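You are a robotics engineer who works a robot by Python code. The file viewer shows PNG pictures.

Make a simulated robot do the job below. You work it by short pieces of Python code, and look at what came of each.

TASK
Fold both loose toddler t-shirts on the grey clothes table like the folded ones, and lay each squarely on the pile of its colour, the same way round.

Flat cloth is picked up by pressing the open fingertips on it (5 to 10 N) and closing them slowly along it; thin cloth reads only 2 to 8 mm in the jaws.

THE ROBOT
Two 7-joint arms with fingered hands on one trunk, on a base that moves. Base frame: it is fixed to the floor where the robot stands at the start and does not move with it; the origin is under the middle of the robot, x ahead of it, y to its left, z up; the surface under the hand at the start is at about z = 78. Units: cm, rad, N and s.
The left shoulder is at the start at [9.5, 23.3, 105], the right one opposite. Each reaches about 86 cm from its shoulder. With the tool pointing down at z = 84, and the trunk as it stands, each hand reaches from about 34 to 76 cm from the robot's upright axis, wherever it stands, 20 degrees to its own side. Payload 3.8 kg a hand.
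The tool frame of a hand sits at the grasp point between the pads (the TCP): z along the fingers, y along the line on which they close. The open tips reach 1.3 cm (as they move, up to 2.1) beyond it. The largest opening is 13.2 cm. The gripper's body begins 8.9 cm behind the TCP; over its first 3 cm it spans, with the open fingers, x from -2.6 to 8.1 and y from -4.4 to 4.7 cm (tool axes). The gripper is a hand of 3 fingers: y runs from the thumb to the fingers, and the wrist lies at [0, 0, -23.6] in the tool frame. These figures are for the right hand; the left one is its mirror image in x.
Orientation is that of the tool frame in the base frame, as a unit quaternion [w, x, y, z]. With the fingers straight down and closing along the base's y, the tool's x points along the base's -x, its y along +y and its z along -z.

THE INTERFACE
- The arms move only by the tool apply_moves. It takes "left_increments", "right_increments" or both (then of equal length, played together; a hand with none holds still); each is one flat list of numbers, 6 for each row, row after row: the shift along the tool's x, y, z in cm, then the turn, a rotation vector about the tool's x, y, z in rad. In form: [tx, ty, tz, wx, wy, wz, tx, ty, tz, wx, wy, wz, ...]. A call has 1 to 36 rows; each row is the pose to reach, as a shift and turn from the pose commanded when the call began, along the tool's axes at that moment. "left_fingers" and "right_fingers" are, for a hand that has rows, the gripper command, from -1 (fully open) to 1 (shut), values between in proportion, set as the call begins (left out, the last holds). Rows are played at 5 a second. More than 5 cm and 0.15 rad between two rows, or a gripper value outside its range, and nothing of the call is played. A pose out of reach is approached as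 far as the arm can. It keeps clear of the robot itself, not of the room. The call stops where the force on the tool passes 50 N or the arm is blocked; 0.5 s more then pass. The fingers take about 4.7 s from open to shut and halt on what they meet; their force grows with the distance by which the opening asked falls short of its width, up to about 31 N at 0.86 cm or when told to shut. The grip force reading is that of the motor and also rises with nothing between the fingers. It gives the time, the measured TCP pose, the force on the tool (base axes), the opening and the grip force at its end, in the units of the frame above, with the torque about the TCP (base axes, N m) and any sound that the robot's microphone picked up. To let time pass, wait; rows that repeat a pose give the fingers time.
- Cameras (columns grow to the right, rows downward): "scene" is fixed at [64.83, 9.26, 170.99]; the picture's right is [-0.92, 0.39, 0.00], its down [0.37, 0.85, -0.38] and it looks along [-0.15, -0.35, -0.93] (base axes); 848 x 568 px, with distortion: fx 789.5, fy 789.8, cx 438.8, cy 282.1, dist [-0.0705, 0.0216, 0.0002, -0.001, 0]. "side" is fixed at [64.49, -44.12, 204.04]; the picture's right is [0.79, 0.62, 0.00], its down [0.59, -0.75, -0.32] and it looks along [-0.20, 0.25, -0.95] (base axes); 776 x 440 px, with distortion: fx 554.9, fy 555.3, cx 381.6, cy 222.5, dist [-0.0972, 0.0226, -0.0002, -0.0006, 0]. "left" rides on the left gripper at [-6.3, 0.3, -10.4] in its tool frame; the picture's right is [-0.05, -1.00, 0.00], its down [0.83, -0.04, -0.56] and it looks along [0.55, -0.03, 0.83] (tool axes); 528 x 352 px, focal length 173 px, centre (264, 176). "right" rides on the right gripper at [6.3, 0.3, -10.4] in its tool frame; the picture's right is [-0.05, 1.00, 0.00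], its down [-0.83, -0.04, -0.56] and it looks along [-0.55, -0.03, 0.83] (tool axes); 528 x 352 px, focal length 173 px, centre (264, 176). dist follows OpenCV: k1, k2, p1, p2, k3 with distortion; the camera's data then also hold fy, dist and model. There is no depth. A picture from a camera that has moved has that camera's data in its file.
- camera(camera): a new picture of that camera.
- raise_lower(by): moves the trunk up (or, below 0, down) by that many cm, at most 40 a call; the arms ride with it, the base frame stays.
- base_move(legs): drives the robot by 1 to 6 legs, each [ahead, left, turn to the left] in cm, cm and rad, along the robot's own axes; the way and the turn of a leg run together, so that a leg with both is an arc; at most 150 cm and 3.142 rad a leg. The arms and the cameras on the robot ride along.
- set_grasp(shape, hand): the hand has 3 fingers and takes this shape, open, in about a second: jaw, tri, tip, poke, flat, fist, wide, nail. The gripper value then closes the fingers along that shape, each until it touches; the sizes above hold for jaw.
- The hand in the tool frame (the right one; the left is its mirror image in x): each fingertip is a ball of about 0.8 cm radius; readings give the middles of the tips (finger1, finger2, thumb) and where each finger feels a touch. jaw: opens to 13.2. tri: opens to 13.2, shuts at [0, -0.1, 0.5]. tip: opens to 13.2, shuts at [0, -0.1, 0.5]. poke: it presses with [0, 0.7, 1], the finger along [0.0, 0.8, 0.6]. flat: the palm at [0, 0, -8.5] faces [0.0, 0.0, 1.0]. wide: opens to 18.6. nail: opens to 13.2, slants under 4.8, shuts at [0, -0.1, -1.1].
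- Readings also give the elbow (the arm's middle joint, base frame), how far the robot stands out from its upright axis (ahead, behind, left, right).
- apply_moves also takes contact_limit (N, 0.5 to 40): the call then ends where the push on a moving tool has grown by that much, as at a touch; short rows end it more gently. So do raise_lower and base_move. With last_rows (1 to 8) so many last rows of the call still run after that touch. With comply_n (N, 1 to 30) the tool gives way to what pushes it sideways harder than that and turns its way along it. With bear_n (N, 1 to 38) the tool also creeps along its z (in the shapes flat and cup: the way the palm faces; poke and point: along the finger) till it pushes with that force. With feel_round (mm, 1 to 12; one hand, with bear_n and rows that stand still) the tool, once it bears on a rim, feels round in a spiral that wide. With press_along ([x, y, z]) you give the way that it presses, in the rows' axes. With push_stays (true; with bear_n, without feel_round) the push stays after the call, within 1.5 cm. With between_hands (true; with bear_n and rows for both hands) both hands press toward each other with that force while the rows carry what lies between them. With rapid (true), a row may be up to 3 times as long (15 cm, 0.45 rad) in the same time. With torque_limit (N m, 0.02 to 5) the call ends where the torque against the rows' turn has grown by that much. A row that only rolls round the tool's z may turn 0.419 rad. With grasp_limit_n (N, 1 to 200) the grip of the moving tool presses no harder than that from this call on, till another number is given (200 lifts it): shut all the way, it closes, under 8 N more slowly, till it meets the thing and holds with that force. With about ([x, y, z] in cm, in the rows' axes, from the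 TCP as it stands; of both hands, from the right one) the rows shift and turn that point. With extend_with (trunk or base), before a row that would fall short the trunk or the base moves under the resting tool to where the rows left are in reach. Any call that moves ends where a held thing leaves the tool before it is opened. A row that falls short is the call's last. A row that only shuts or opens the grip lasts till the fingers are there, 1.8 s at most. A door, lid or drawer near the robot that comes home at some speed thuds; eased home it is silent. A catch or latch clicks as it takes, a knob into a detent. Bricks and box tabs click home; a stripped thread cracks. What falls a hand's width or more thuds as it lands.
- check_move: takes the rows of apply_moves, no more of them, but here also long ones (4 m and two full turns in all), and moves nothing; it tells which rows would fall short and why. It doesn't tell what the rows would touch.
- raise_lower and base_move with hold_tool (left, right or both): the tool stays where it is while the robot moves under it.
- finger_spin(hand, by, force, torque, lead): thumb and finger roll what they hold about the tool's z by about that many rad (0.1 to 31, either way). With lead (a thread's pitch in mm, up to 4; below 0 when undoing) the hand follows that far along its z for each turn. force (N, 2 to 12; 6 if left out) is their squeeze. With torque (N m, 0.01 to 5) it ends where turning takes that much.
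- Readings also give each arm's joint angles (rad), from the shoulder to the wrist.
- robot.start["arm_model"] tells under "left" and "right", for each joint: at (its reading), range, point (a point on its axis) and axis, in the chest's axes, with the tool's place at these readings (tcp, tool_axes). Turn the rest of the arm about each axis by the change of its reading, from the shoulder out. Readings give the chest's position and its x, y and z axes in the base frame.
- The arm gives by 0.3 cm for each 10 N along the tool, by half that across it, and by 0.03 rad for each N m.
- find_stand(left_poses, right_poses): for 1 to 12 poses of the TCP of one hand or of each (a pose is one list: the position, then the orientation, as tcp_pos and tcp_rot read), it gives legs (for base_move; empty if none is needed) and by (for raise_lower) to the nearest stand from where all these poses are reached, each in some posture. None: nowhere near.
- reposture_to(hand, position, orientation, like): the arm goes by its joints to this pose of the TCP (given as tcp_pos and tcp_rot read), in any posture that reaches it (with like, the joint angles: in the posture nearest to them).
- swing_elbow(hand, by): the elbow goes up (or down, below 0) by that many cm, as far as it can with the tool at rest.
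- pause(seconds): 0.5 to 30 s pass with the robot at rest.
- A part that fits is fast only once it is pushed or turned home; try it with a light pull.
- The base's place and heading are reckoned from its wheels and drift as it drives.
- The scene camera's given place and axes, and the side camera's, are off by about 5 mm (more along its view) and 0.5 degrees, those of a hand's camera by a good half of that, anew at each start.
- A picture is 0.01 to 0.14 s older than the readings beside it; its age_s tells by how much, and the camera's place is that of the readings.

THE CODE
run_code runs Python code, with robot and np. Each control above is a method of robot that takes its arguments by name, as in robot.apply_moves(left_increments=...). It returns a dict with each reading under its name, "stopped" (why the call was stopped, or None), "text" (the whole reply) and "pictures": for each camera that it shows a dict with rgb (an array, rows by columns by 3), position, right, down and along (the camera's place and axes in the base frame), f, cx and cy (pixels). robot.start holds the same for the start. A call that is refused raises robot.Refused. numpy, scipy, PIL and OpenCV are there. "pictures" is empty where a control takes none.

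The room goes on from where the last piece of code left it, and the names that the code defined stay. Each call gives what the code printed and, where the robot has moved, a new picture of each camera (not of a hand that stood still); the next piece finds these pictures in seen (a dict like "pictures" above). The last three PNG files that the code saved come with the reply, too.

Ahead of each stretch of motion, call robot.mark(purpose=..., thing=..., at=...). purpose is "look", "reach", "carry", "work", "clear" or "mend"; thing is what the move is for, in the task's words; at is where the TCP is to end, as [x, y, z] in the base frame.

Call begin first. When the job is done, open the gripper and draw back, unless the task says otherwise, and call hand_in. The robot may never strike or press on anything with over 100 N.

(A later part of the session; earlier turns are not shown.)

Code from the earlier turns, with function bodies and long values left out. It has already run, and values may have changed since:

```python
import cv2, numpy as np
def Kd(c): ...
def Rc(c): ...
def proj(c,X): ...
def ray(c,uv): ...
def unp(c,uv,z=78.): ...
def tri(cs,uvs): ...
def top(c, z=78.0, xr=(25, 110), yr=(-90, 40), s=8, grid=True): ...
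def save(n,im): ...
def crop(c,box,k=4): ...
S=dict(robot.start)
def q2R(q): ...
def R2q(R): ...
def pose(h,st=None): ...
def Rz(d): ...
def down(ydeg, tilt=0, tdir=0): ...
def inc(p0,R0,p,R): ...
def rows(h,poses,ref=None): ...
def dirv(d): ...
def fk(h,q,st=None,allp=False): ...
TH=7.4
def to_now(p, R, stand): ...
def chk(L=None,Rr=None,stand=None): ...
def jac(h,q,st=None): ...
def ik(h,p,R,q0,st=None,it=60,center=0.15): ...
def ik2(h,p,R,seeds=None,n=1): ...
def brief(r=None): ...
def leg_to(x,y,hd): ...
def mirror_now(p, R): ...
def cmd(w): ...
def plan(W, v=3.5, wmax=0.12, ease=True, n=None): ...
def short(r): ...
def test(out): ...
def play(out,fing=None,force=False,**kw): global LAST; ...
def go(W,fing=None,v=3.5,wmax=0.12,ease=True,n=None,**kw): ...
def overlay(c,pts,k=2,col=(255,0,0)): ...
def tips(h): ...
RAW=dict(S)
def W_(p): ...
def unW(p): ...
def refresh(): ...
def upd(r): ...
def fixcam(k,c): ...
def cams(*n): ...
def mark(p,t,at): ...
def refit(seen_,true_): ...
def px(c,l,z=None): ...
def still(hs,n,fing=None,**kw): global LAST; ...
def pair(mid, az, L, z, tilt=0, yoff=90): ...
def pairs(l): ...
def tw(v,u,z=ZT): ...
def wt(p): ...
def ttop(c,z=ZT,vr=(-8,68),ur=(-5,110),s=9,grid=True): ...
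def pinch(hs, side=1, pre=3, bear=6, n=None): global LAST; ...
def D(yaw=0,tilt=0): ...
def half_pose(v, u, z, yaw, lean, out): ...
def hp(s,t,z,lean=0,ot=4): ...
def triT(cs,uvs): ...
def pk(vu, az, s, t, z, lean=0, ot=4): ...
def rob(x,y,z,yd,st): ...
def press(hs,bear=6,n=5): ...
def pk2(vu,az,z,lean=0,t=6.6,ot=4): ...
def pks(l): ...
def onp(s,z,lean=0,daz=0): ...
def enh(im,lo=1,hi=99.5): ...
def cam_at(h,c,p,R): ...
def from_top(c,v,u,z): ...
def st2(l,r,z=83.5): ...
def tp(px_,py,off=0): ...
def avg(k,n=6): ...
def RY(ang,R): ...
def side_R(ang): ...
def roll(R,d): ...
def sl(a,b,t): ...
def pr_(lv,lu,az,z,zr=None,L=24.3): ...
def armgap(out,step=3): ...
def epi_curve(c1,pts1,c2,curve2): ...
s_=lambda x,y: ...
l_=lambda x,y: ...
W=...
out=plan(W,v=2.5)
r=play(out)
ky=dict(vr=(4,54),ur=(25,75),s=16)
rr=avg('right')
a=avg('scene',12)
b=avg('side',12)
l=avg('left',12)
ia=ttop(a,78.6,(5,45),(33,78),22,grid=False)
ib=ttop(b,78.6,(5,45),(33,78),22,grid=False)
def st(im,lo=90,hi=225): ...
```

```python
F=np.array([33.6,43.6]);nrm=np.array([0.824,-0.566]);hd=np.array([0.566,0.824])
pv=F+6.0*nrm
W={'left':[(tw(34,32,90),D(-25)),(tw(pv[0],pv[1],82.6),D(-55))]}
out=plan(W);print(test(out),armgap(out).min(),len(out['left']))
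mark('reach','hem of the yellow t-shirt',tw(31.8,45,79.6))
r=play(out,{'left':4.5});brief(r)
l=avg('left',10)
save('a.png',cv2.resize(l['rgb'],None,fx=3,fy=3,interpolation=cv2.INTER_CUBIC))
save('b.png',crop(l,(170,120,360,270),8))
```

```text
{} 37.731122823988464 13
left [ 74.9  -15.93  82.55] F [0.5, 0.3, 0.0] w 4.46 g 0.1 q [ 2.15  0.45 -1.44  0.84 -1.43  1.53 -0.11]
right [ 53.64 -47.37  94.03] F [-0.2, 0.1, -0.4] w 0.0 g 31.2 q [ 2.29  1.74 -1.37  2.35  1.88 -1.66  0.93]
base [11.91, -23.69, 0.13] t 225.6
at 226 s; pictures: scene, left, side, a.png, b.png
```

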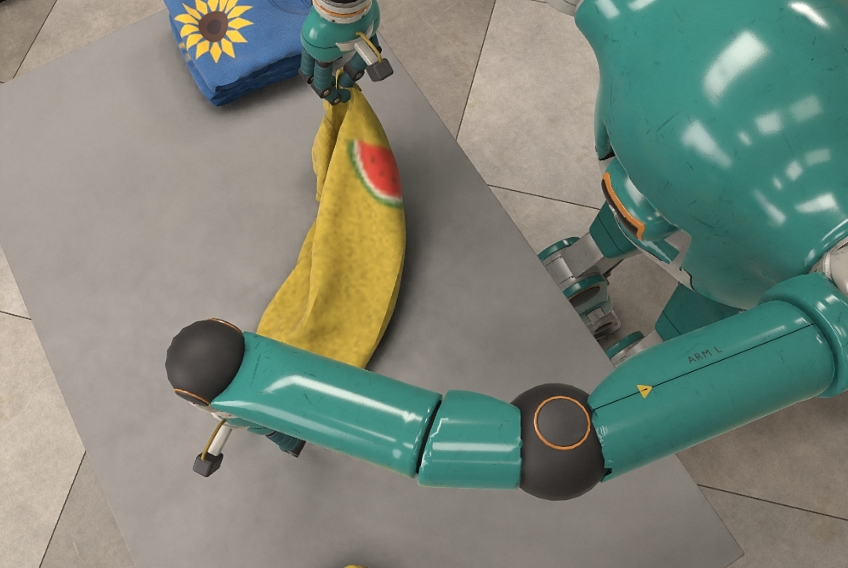

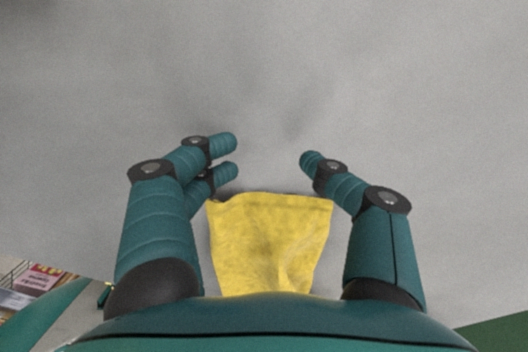

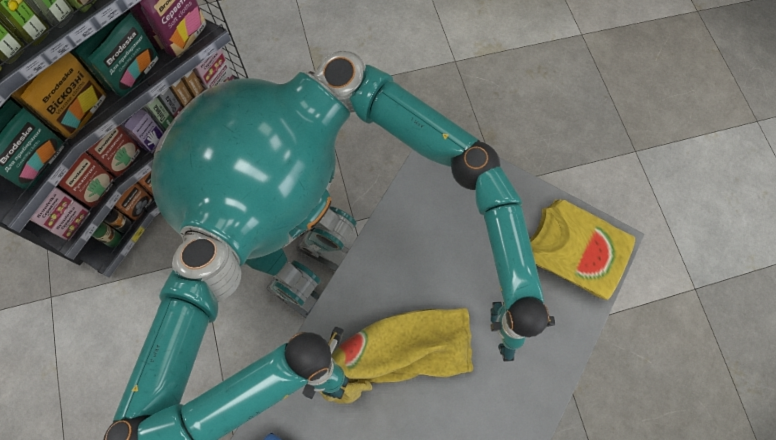

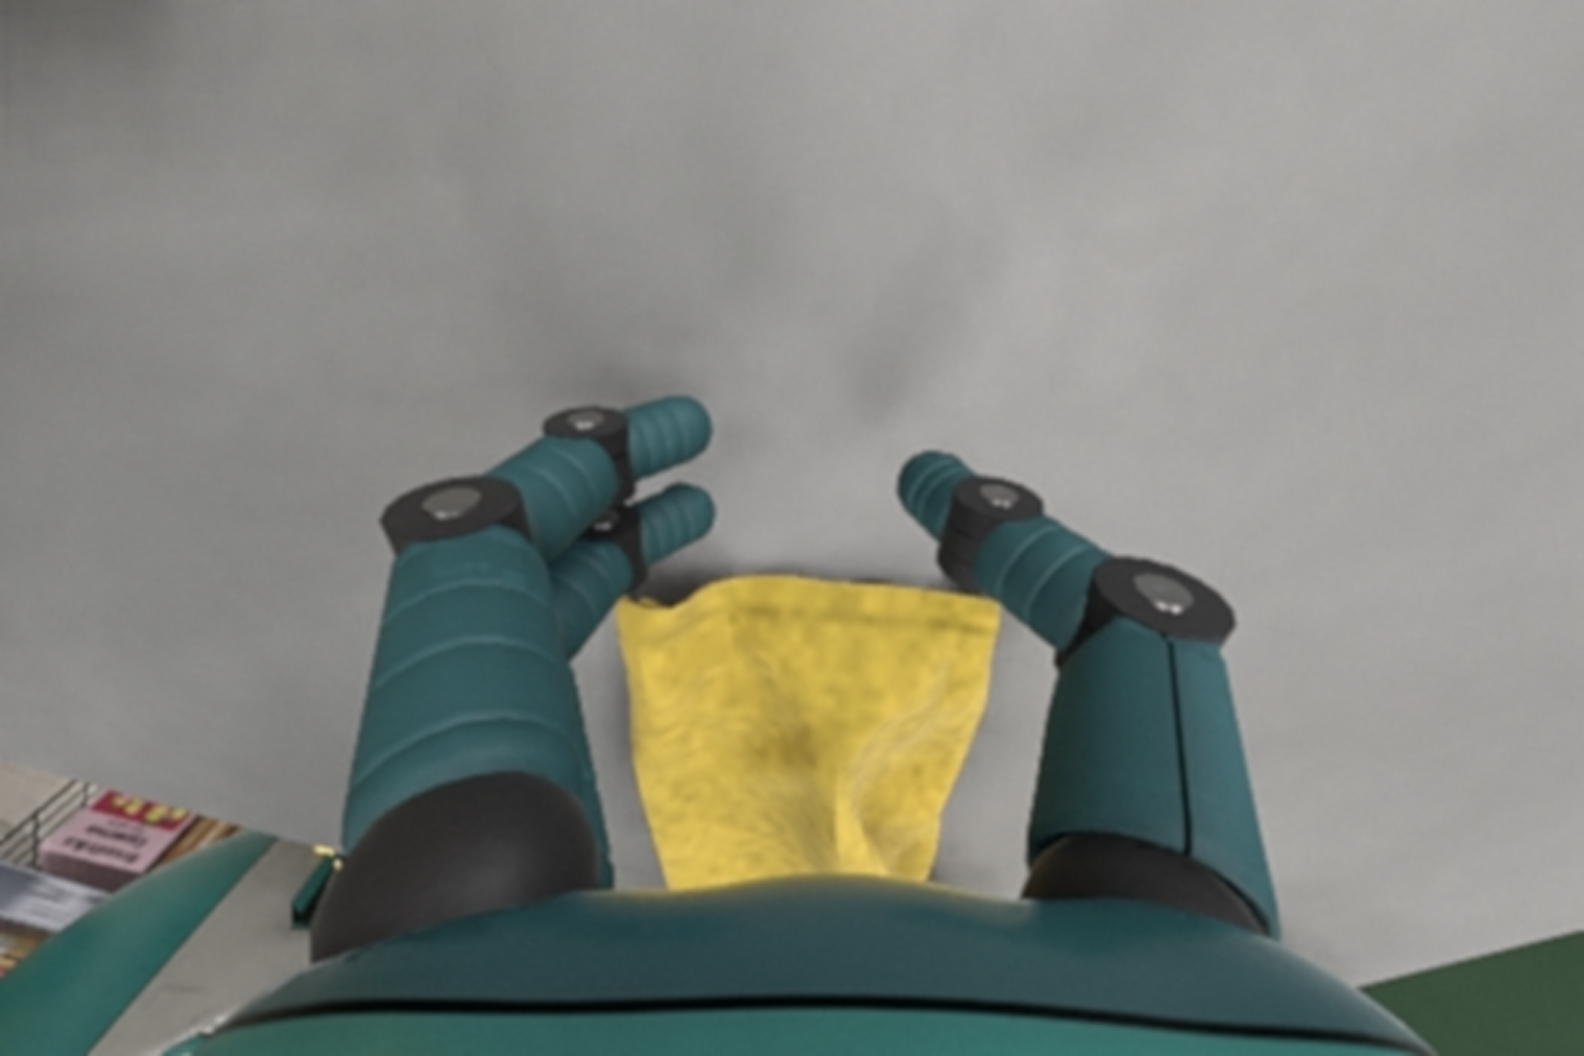

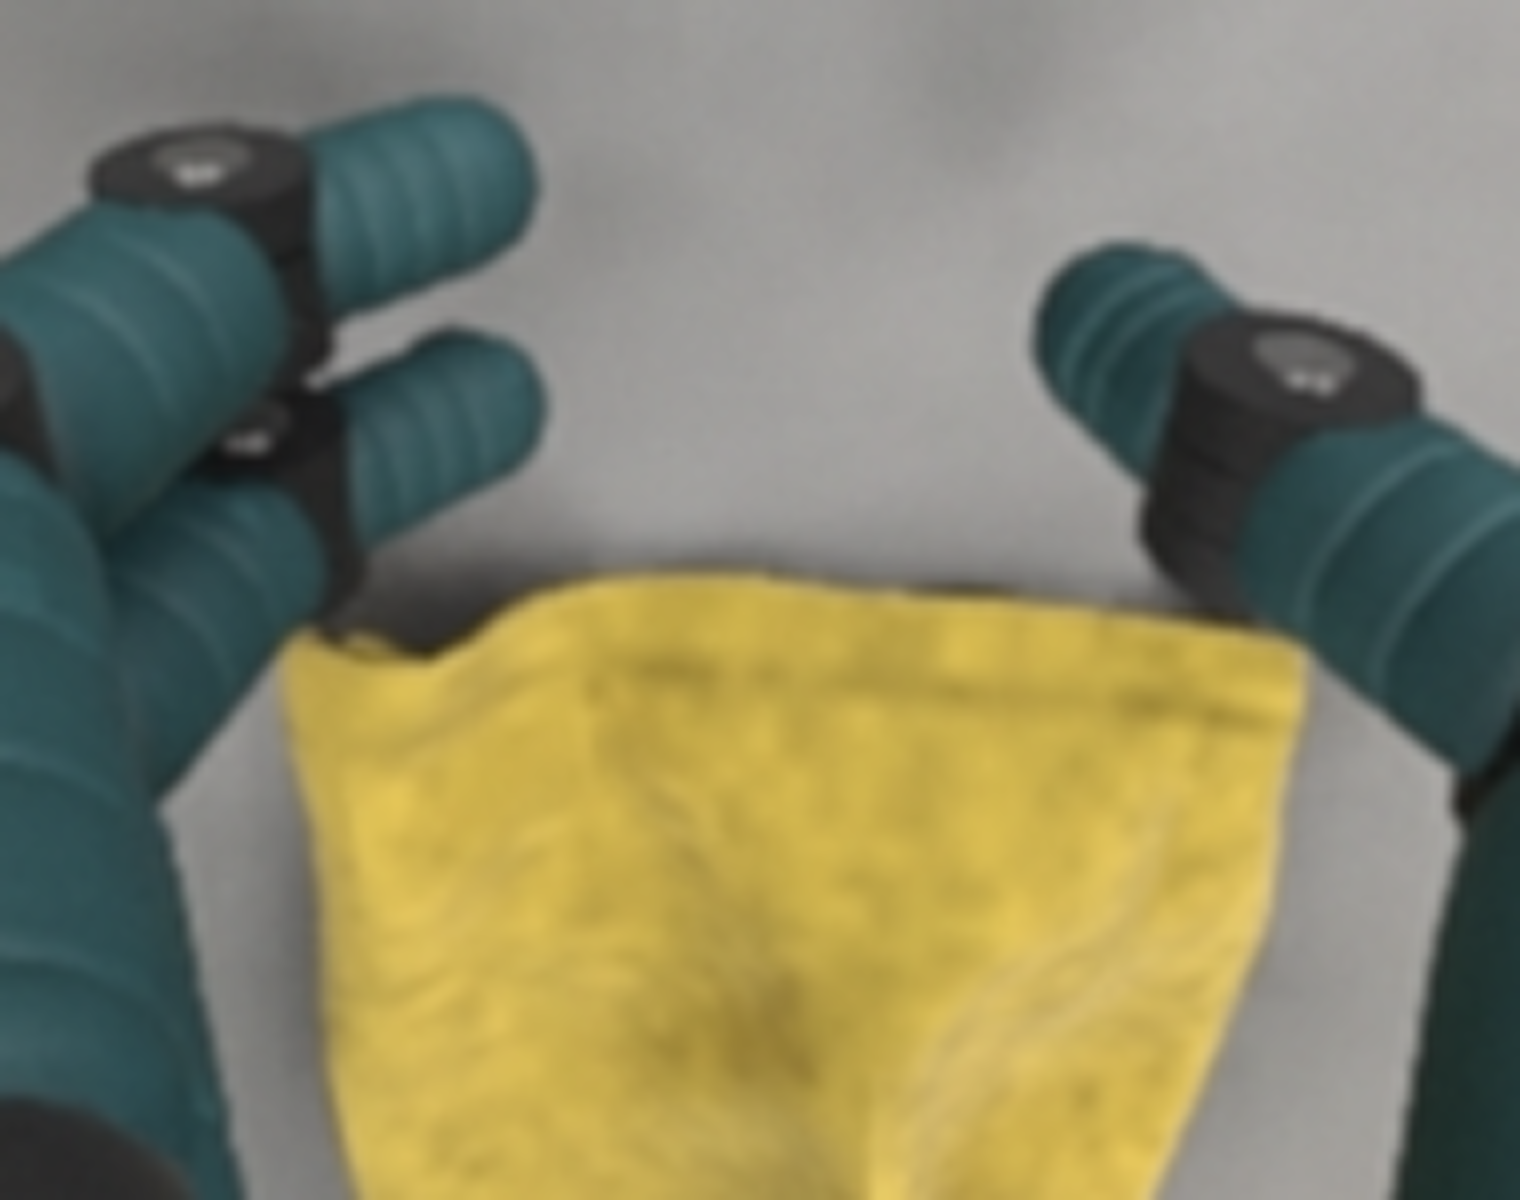

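```python
l=avg('left',24);b2=avg('side',10)
c=crop(l,(195,180,265,215),20).astype(float)
c=(np.clip(c/140,0,1)**0.6*255).astype(np.uint8)
save('a.png',c)
ims=[ttop(x,78.5,(22,42),(35,55),35) for x in (a,b,l)]
save('b.png',np.hstack(ims))
pts=[(170+x/8,120+y/8) for x,y in [(285,645),(430,660),(560,588),(700,572),(900,592),(1100,610),(1305,650),(1272,900)]]
for z in(78.3,79,80): print(z,np.round([wt(p)[:2] for p in px(l,pts,z)],1).tolist())
```

```text
78.3 [[29.1, 39.2], [30.1, 41.0], [32.4, 41.7], [33.8, 43.0], [35.2, 45.4], [36.7, 47.8], [38.0, 50.6], [34.1, 54.5]]
79 [[29.8, 39.1], [30.8, 40.8], [32.9, 41.4], [34.3, 42.7], [35.6, 45.0], [37.0, 47.2], [38.2, 49.9], [34.6, 53.6]]
80 [[30.8, 38.9], [31.7, 40.4], [33.7, 41.1], [34.9, 42.3], [36.2, 44.4], [37.5, 46.5], [38.6, 49.0], [35.2, 52.4]]
at 226 s; pictures: a.png
```

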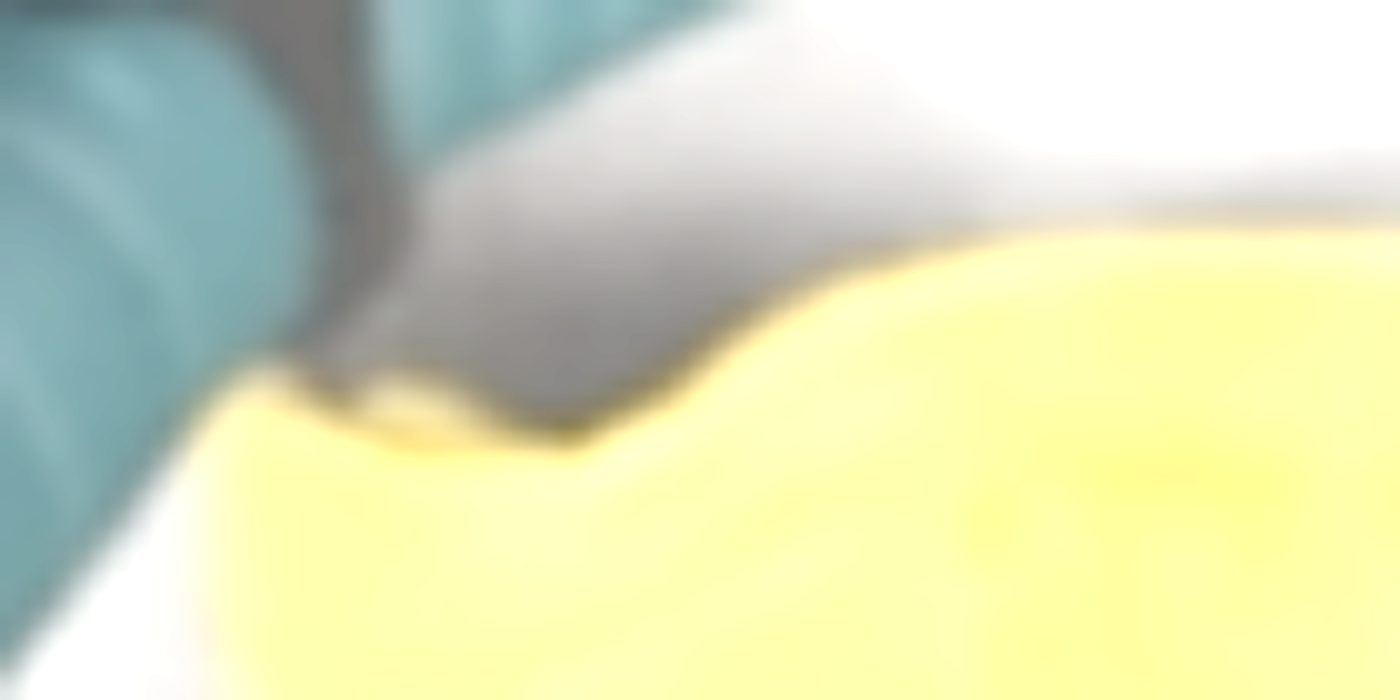

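```python
ims=[ttop(x,78.5,(22,42),(35,55),32) for x in (a,b,l)]
save('b.png',np.hstack(ims))
```

```text
at 226 s; pictures: b.png
```

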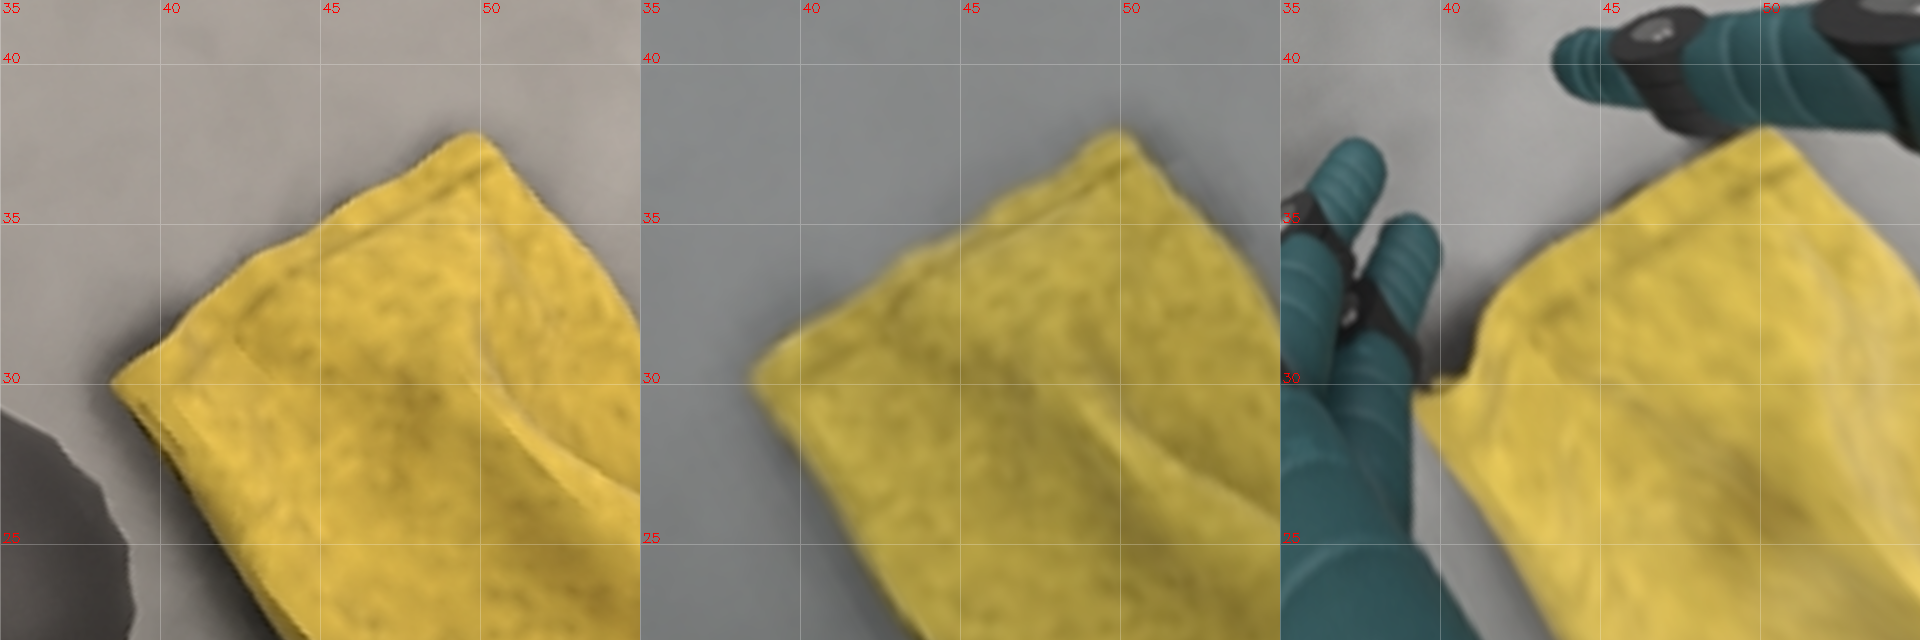

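```python
P=np.array([32.5,44.3])
W={'left':[(tw(P[0]+0.7,P[1]-0.45,82.3),D(-59)),(tw(P[0],P[1],80.5),D(-60))]}
mark('reach','hem of the yellow t-shirt',tw(P[0],P[1],79.6))
r=go(W,{'left':3.8},v=2.5)
r=press(['left'],6);brief(r)
l0=cams('left')['left']
r=pinch(['left'],0,pre=0);brief(r)
l=avg('left',6)
save('a.png',np.vstack([crop(l0,(130,60,400,240),5),crop(l,(130,60,400,240),5)]))
print(wt(pose('left')[0]))
```

```text
left [ 69.39 -20.79  79.68] F [-0.1, 0.8, 6.6] w 3.76 g 0.0 q [ 2.12  0.47 -1.46  1.14 -1.47  1.47  0.08]
right [ 53.6  -47.38  94.04] F [-0.3, 0.2, -0.4] w 0.0 g 31.4 q [ 2.29  1.74 -1.37  2.35  1.88 -1.66  0.93]
base [11.91, -23.69, 0.13] t 228.6
left [ 69.44 -20.83  79.64] F [-0.5, 0.8, 7.3] w 0.0 g 30.6 q [ 2.12  0.47 -1.45  1.14 -1.47  1.46  0.08]
right [ 53.61 -47.38  94.04] F [-0.2, 0.0, -0.4] w 0.0 g 30.8 q [ 2.29  1.74 -1.37  2.35  1.88 -1.66  0.93]
base [11.91, -23.69, 0.13] t 233.1
[32.56 44.29 79.64]
at 237 s; pictures: scene, left, side, a.png
```

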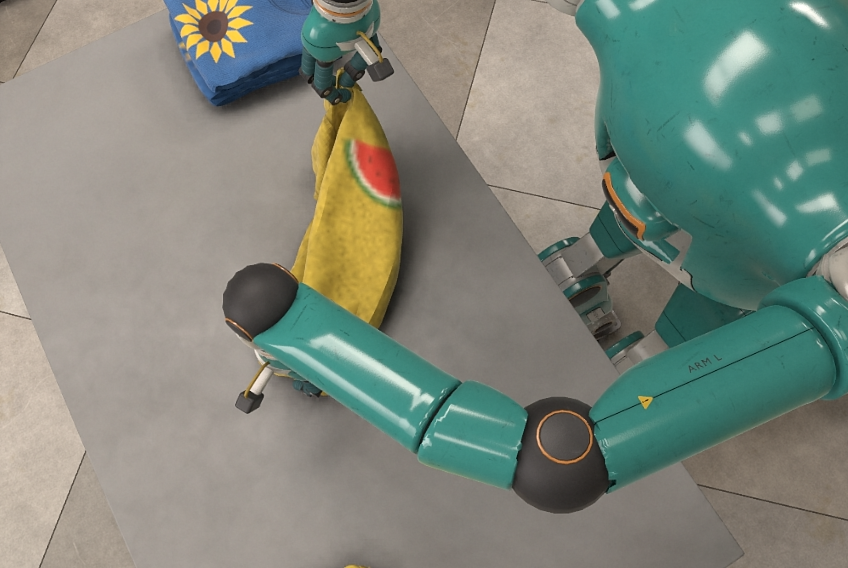

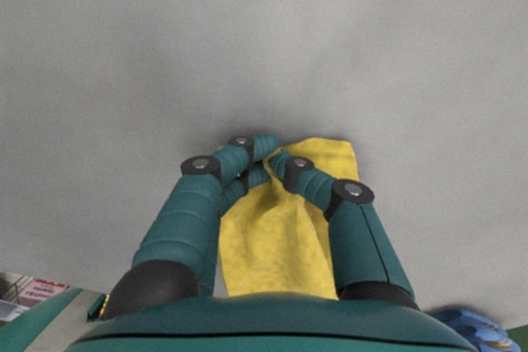

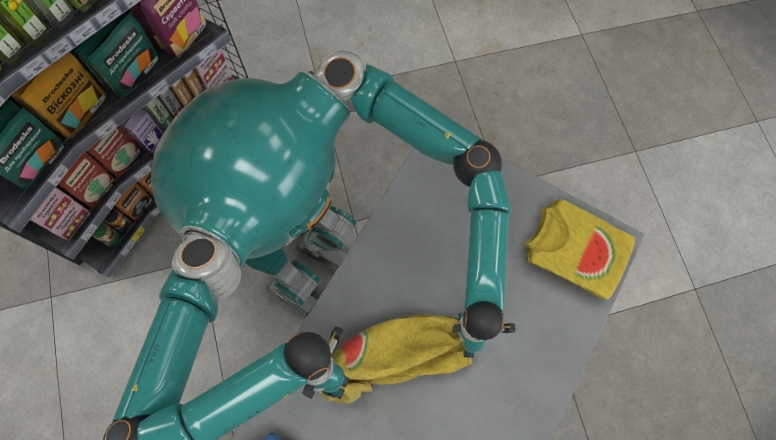

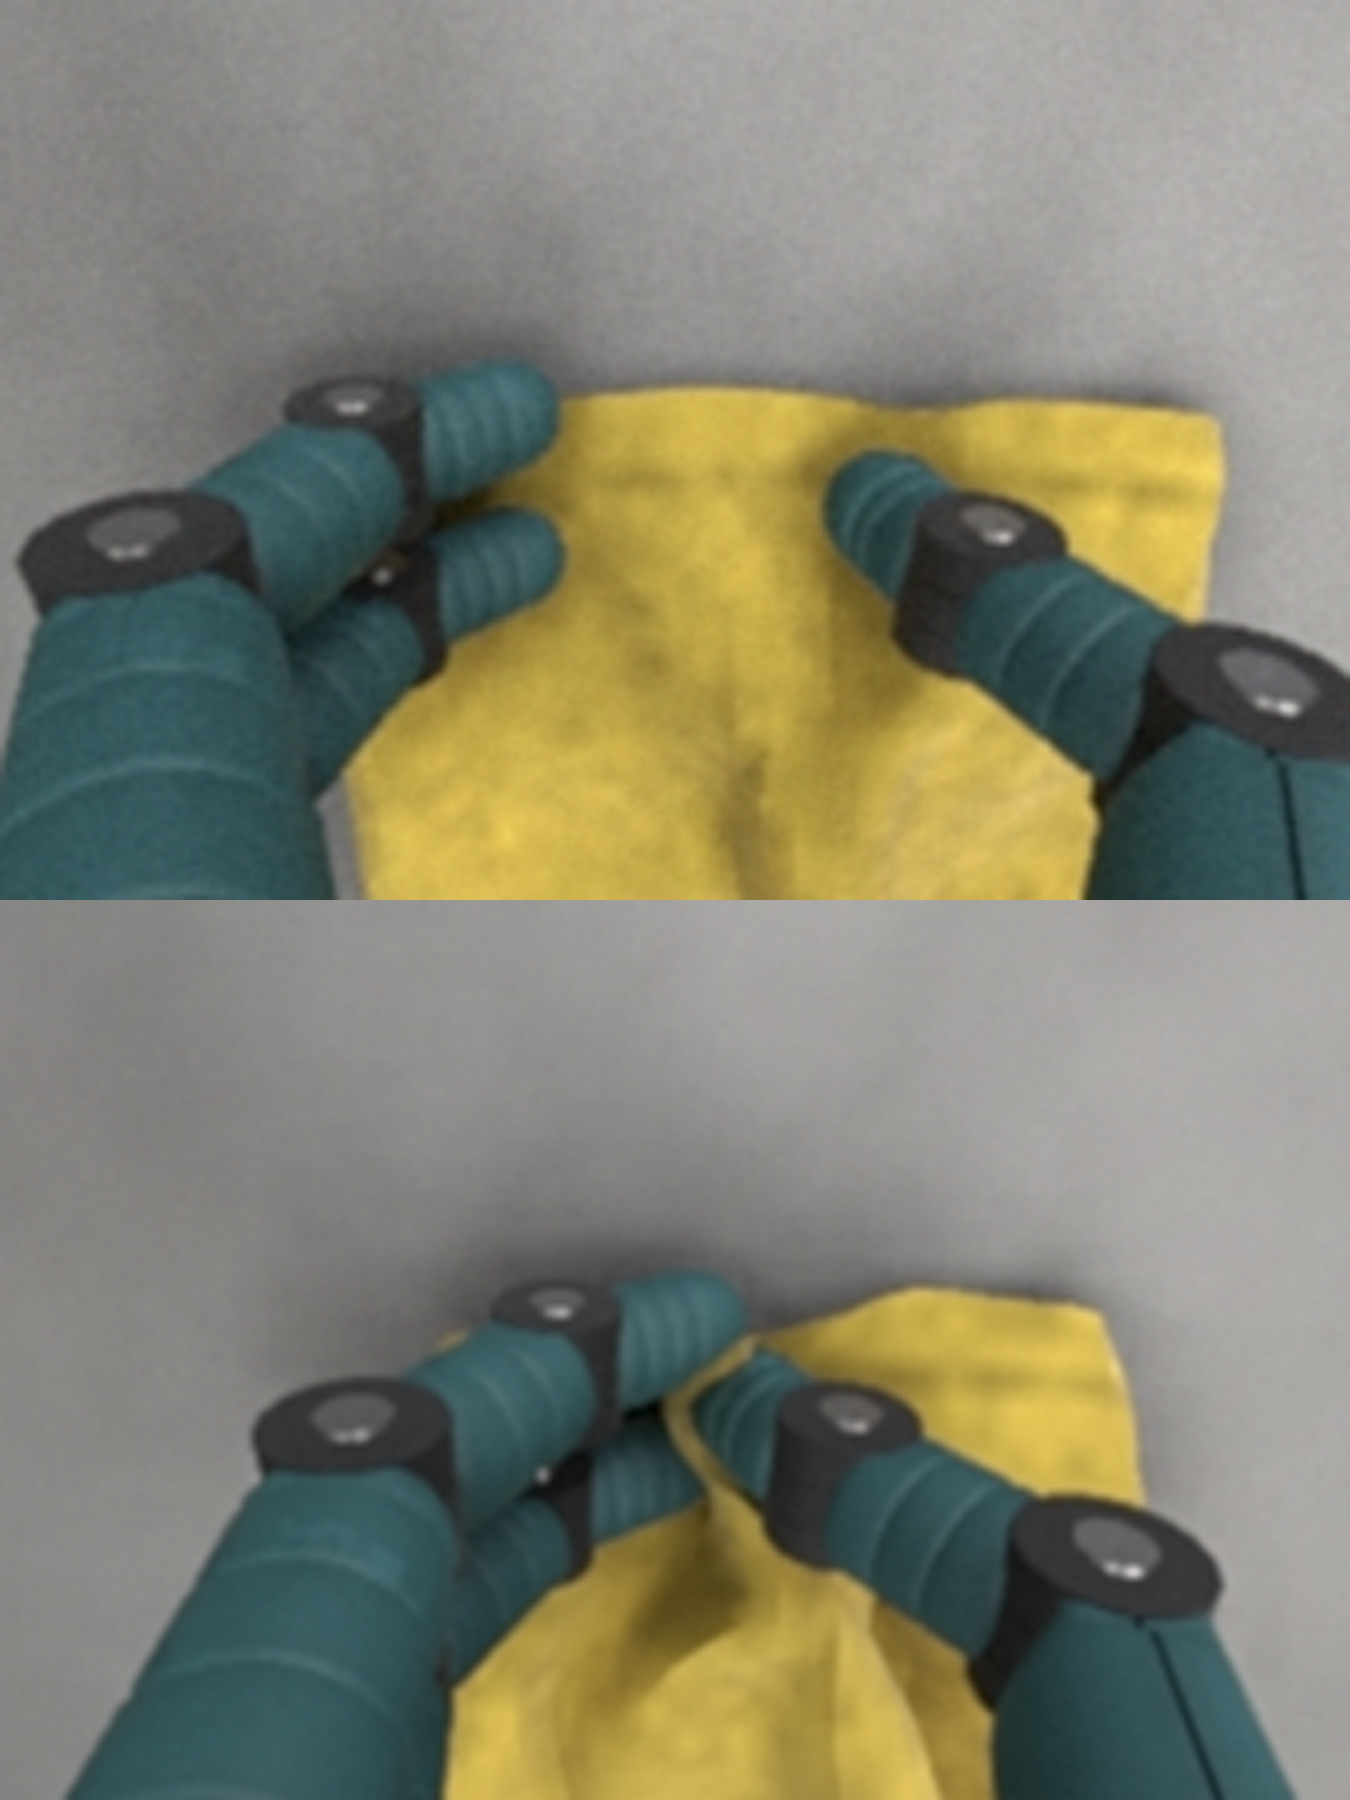

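```python
def DR(yaw=0,tilt=0): return down(TH+yaw,tilt,TH+yaw)
pl,Rl=pose('left');pr,Rr_=pose('right')
W={'left':[(tw(32.5,43.5,84),D(-55,2)),(tw(36,37,99),D(-25,18)),(tw(44,30.5,113),D(-5,38)),(tw(52,28.6,118),D(0,50))],
   'right':[(tw(14.5,68.5,95),sl(Rr_,DR(0,50),0.05)),(tw(24,68,103),sl(Rr_,DR(0,50),0.35)),(tw(41,66.6,114),sl(Rr_,DR(0,50),0.75)),(tw(52,65.8,118),DR(0,50))]}
out=plan(W,v=3.2);print(test(out),armgap(out).min(),len(out['left']))
print(np.round([np.linalg.norm(x[0]-y[0]) for x,y in zip(out['left'],out['right'])],1))
# check also the later lay-down
W2={'left':W['left']+[(tw(54,28.4,114),D(0,50)),(tw(35,28.4,96),D(0,30)),(tw(14.7,28.4,80.5),D(0,12))],
    'right':W['right']+[(tw(54,66.4,114),DR(0,50)),(tw(35,66.4,96),DR(0,30)),(tw(14.7,66.4,80.5),DR(0,12))]}
print(test(plan(W2)))
```

```text
{} 30.74908420253825 19
[33.7 33.  32.4 32.2 32.4 32.7 33.2 33.6 34.  34.4 34.8 35.3 35.7 36.1 36.5 36.8 37.  37.2 37.2]
{}
at 237 s; pictures: scene, side
```

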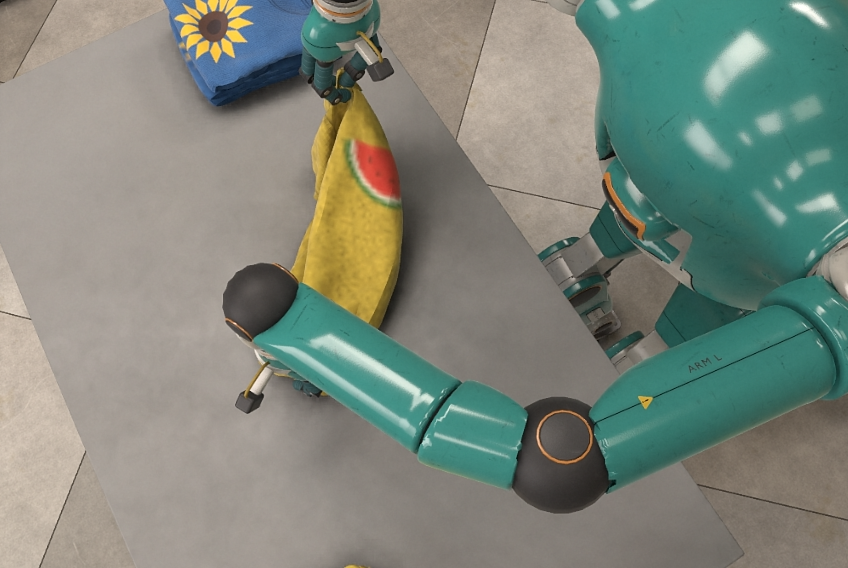

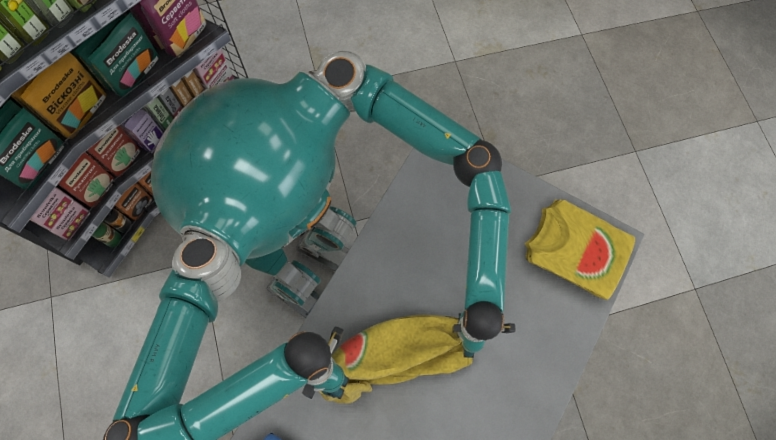

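```python
mark('work','yellow t-shirt, first side fold',tw(52,28.6,118))
r=play(out);brief(r)
cs=cams()
save('a.png',np.vstack([cv2.resize(cs[k]['rgb'],None,fx=2.5,fy=2.5,interpolation=cv2.INTER_CUBIC) for k in('left','right')]))
```

```text
left [ 86.71  -2.78 117.65] F [1.2, -0.1, 0.4] w 0.0 g 31.0 q [ 2.52  0.79 -1.36  0.95 -1.84  1.31  0.74]
right [ 91.52 -39.74 118.15] F [-2.6, 2.7, -3.1] w 0.0 g 31.1 q [ 2.42  1.09 -1.26  1.04  1.34 -1.29  0.51]
base [11.91, -23.69, 0.13] t 241.2
at 243 s; pictures: scene, right, left, side, a.png
```

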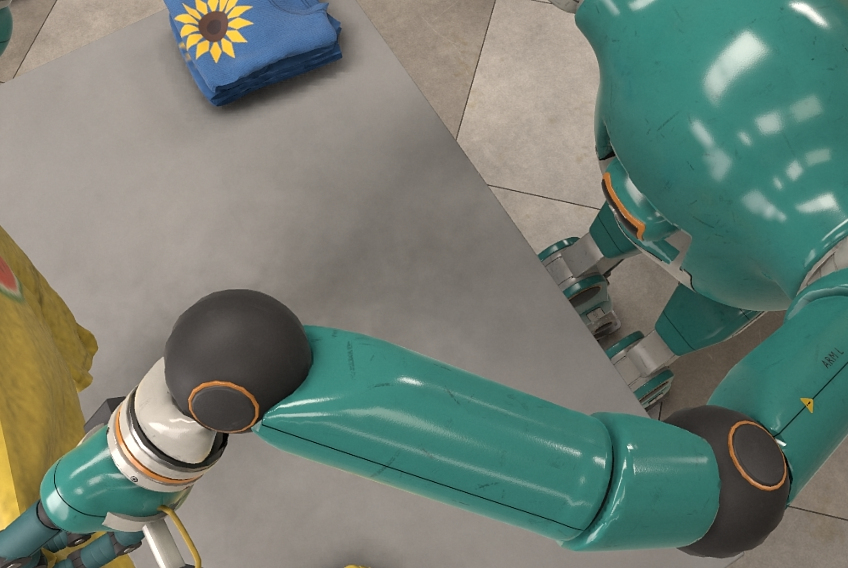

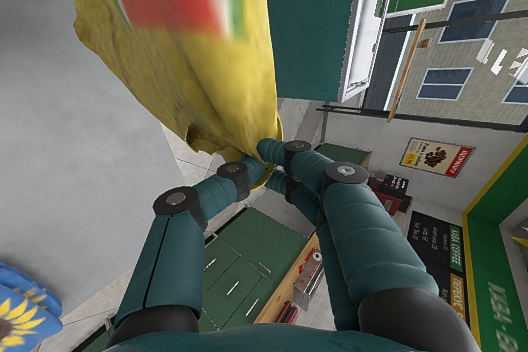

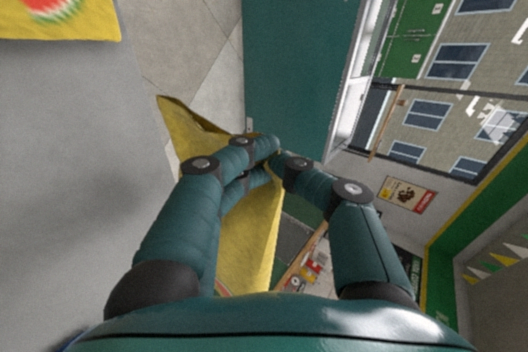

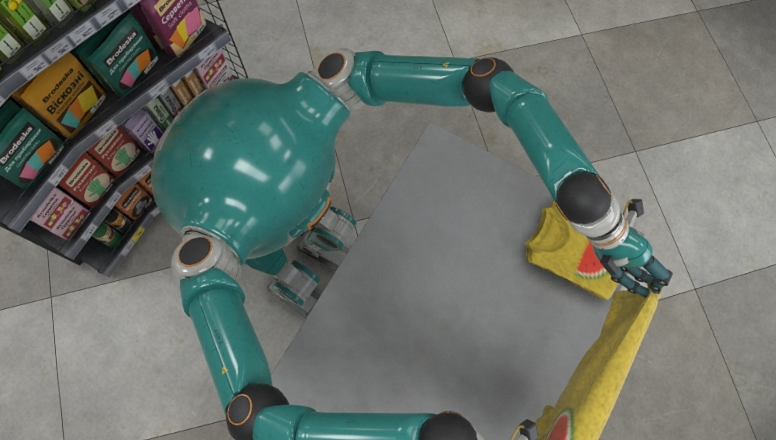

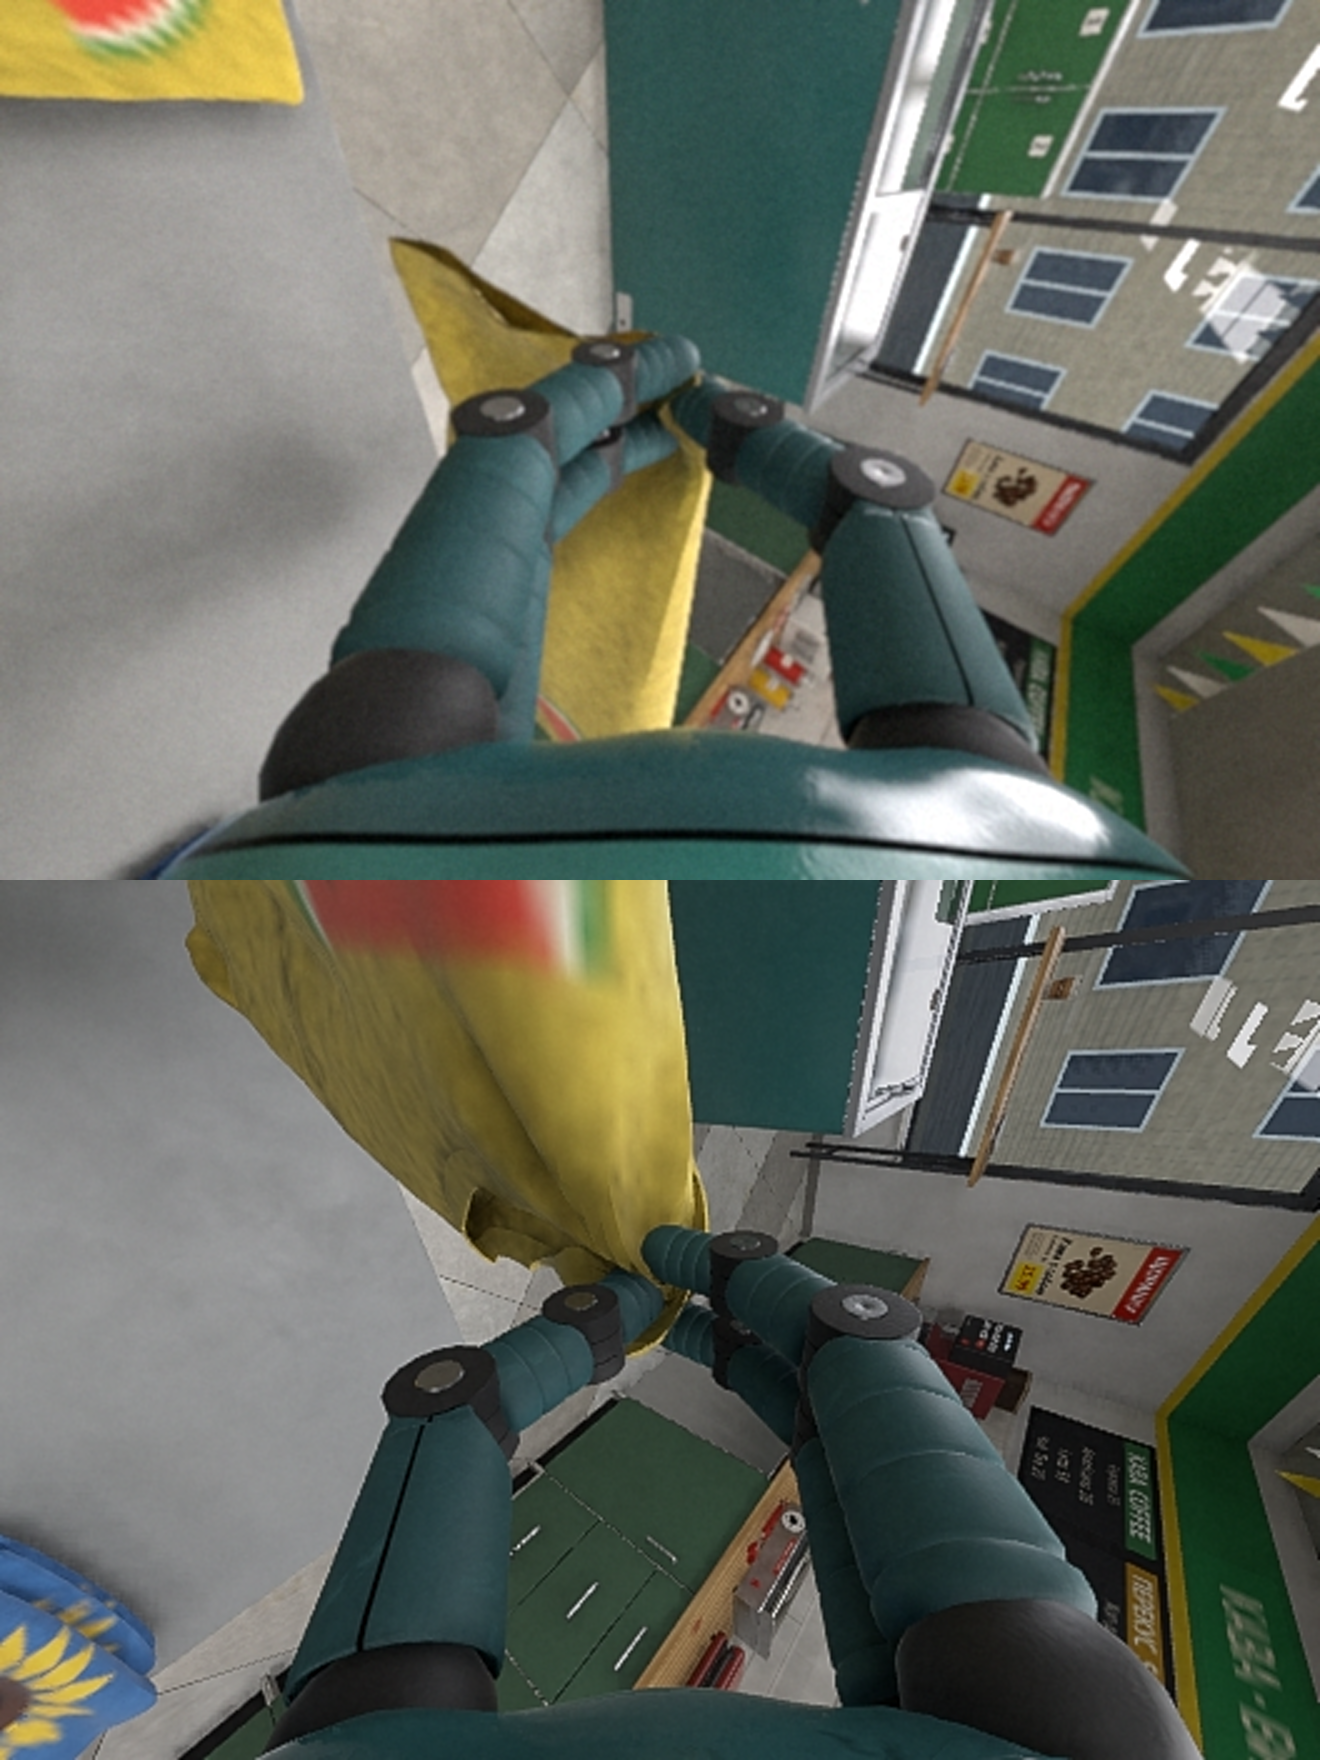

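```python
a=avg('scene');b=avg('side');l=avg('left');rr=avg('right')
save('a.png',np.hstack([crop(a,(0,200,160,568),4),cv2.resize(crop(b,(500,250,700,440),7),(1300,1472))[:1472]]))
save('b.png',crop(rr,(60,0,310,200),6))
save('c.png',crop(l,(130,70,330,310),6))
print(wt(pose('left')[0]),wt(pose('right')[0]),np.linalg.norm(pose('left')[0]-pose('right')[0]))
print([k for k in RAW]); print(RAW['left_wrist_force'],RAW['right_wrist_force'])
```

```text
[ 52.01  28.62 117.65] [ 52.02  65.88 118.15] 37.2700952507503
['stopped', 'text', 'time', 'left_tcp_pos', 'left_tcp_rot', 'left_wrist_force', 'left_ft_torque', 'left_width', 'left_gripper_force', 'left_shape', 'left_fingertips', 'left_joint angles', 'left_elbow', 'right_tcp_pos', 'right_tcp_rot', 'right_wrist_force', 'right_ft_torque', 'right_width', 'right_gripper_force', 'right_shape', 'right_fingertips', 'right_joint angles', 'right_elbow', 'trunk travel left (down, up)', 'robot x, y, heading', 'stands out', 'chest position', 'chest axes', 'pictures', 'arm_model', "left joints allow a turn about the tool's z of", "right joints allow a turn about the tool's z of", 'left_mean force', 'right_mean force']
[1.2, -0.1, 0.4] [-2.6, 2.7, -3.1]
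at 243 s; pictures: a.png, b.png, c.png
```

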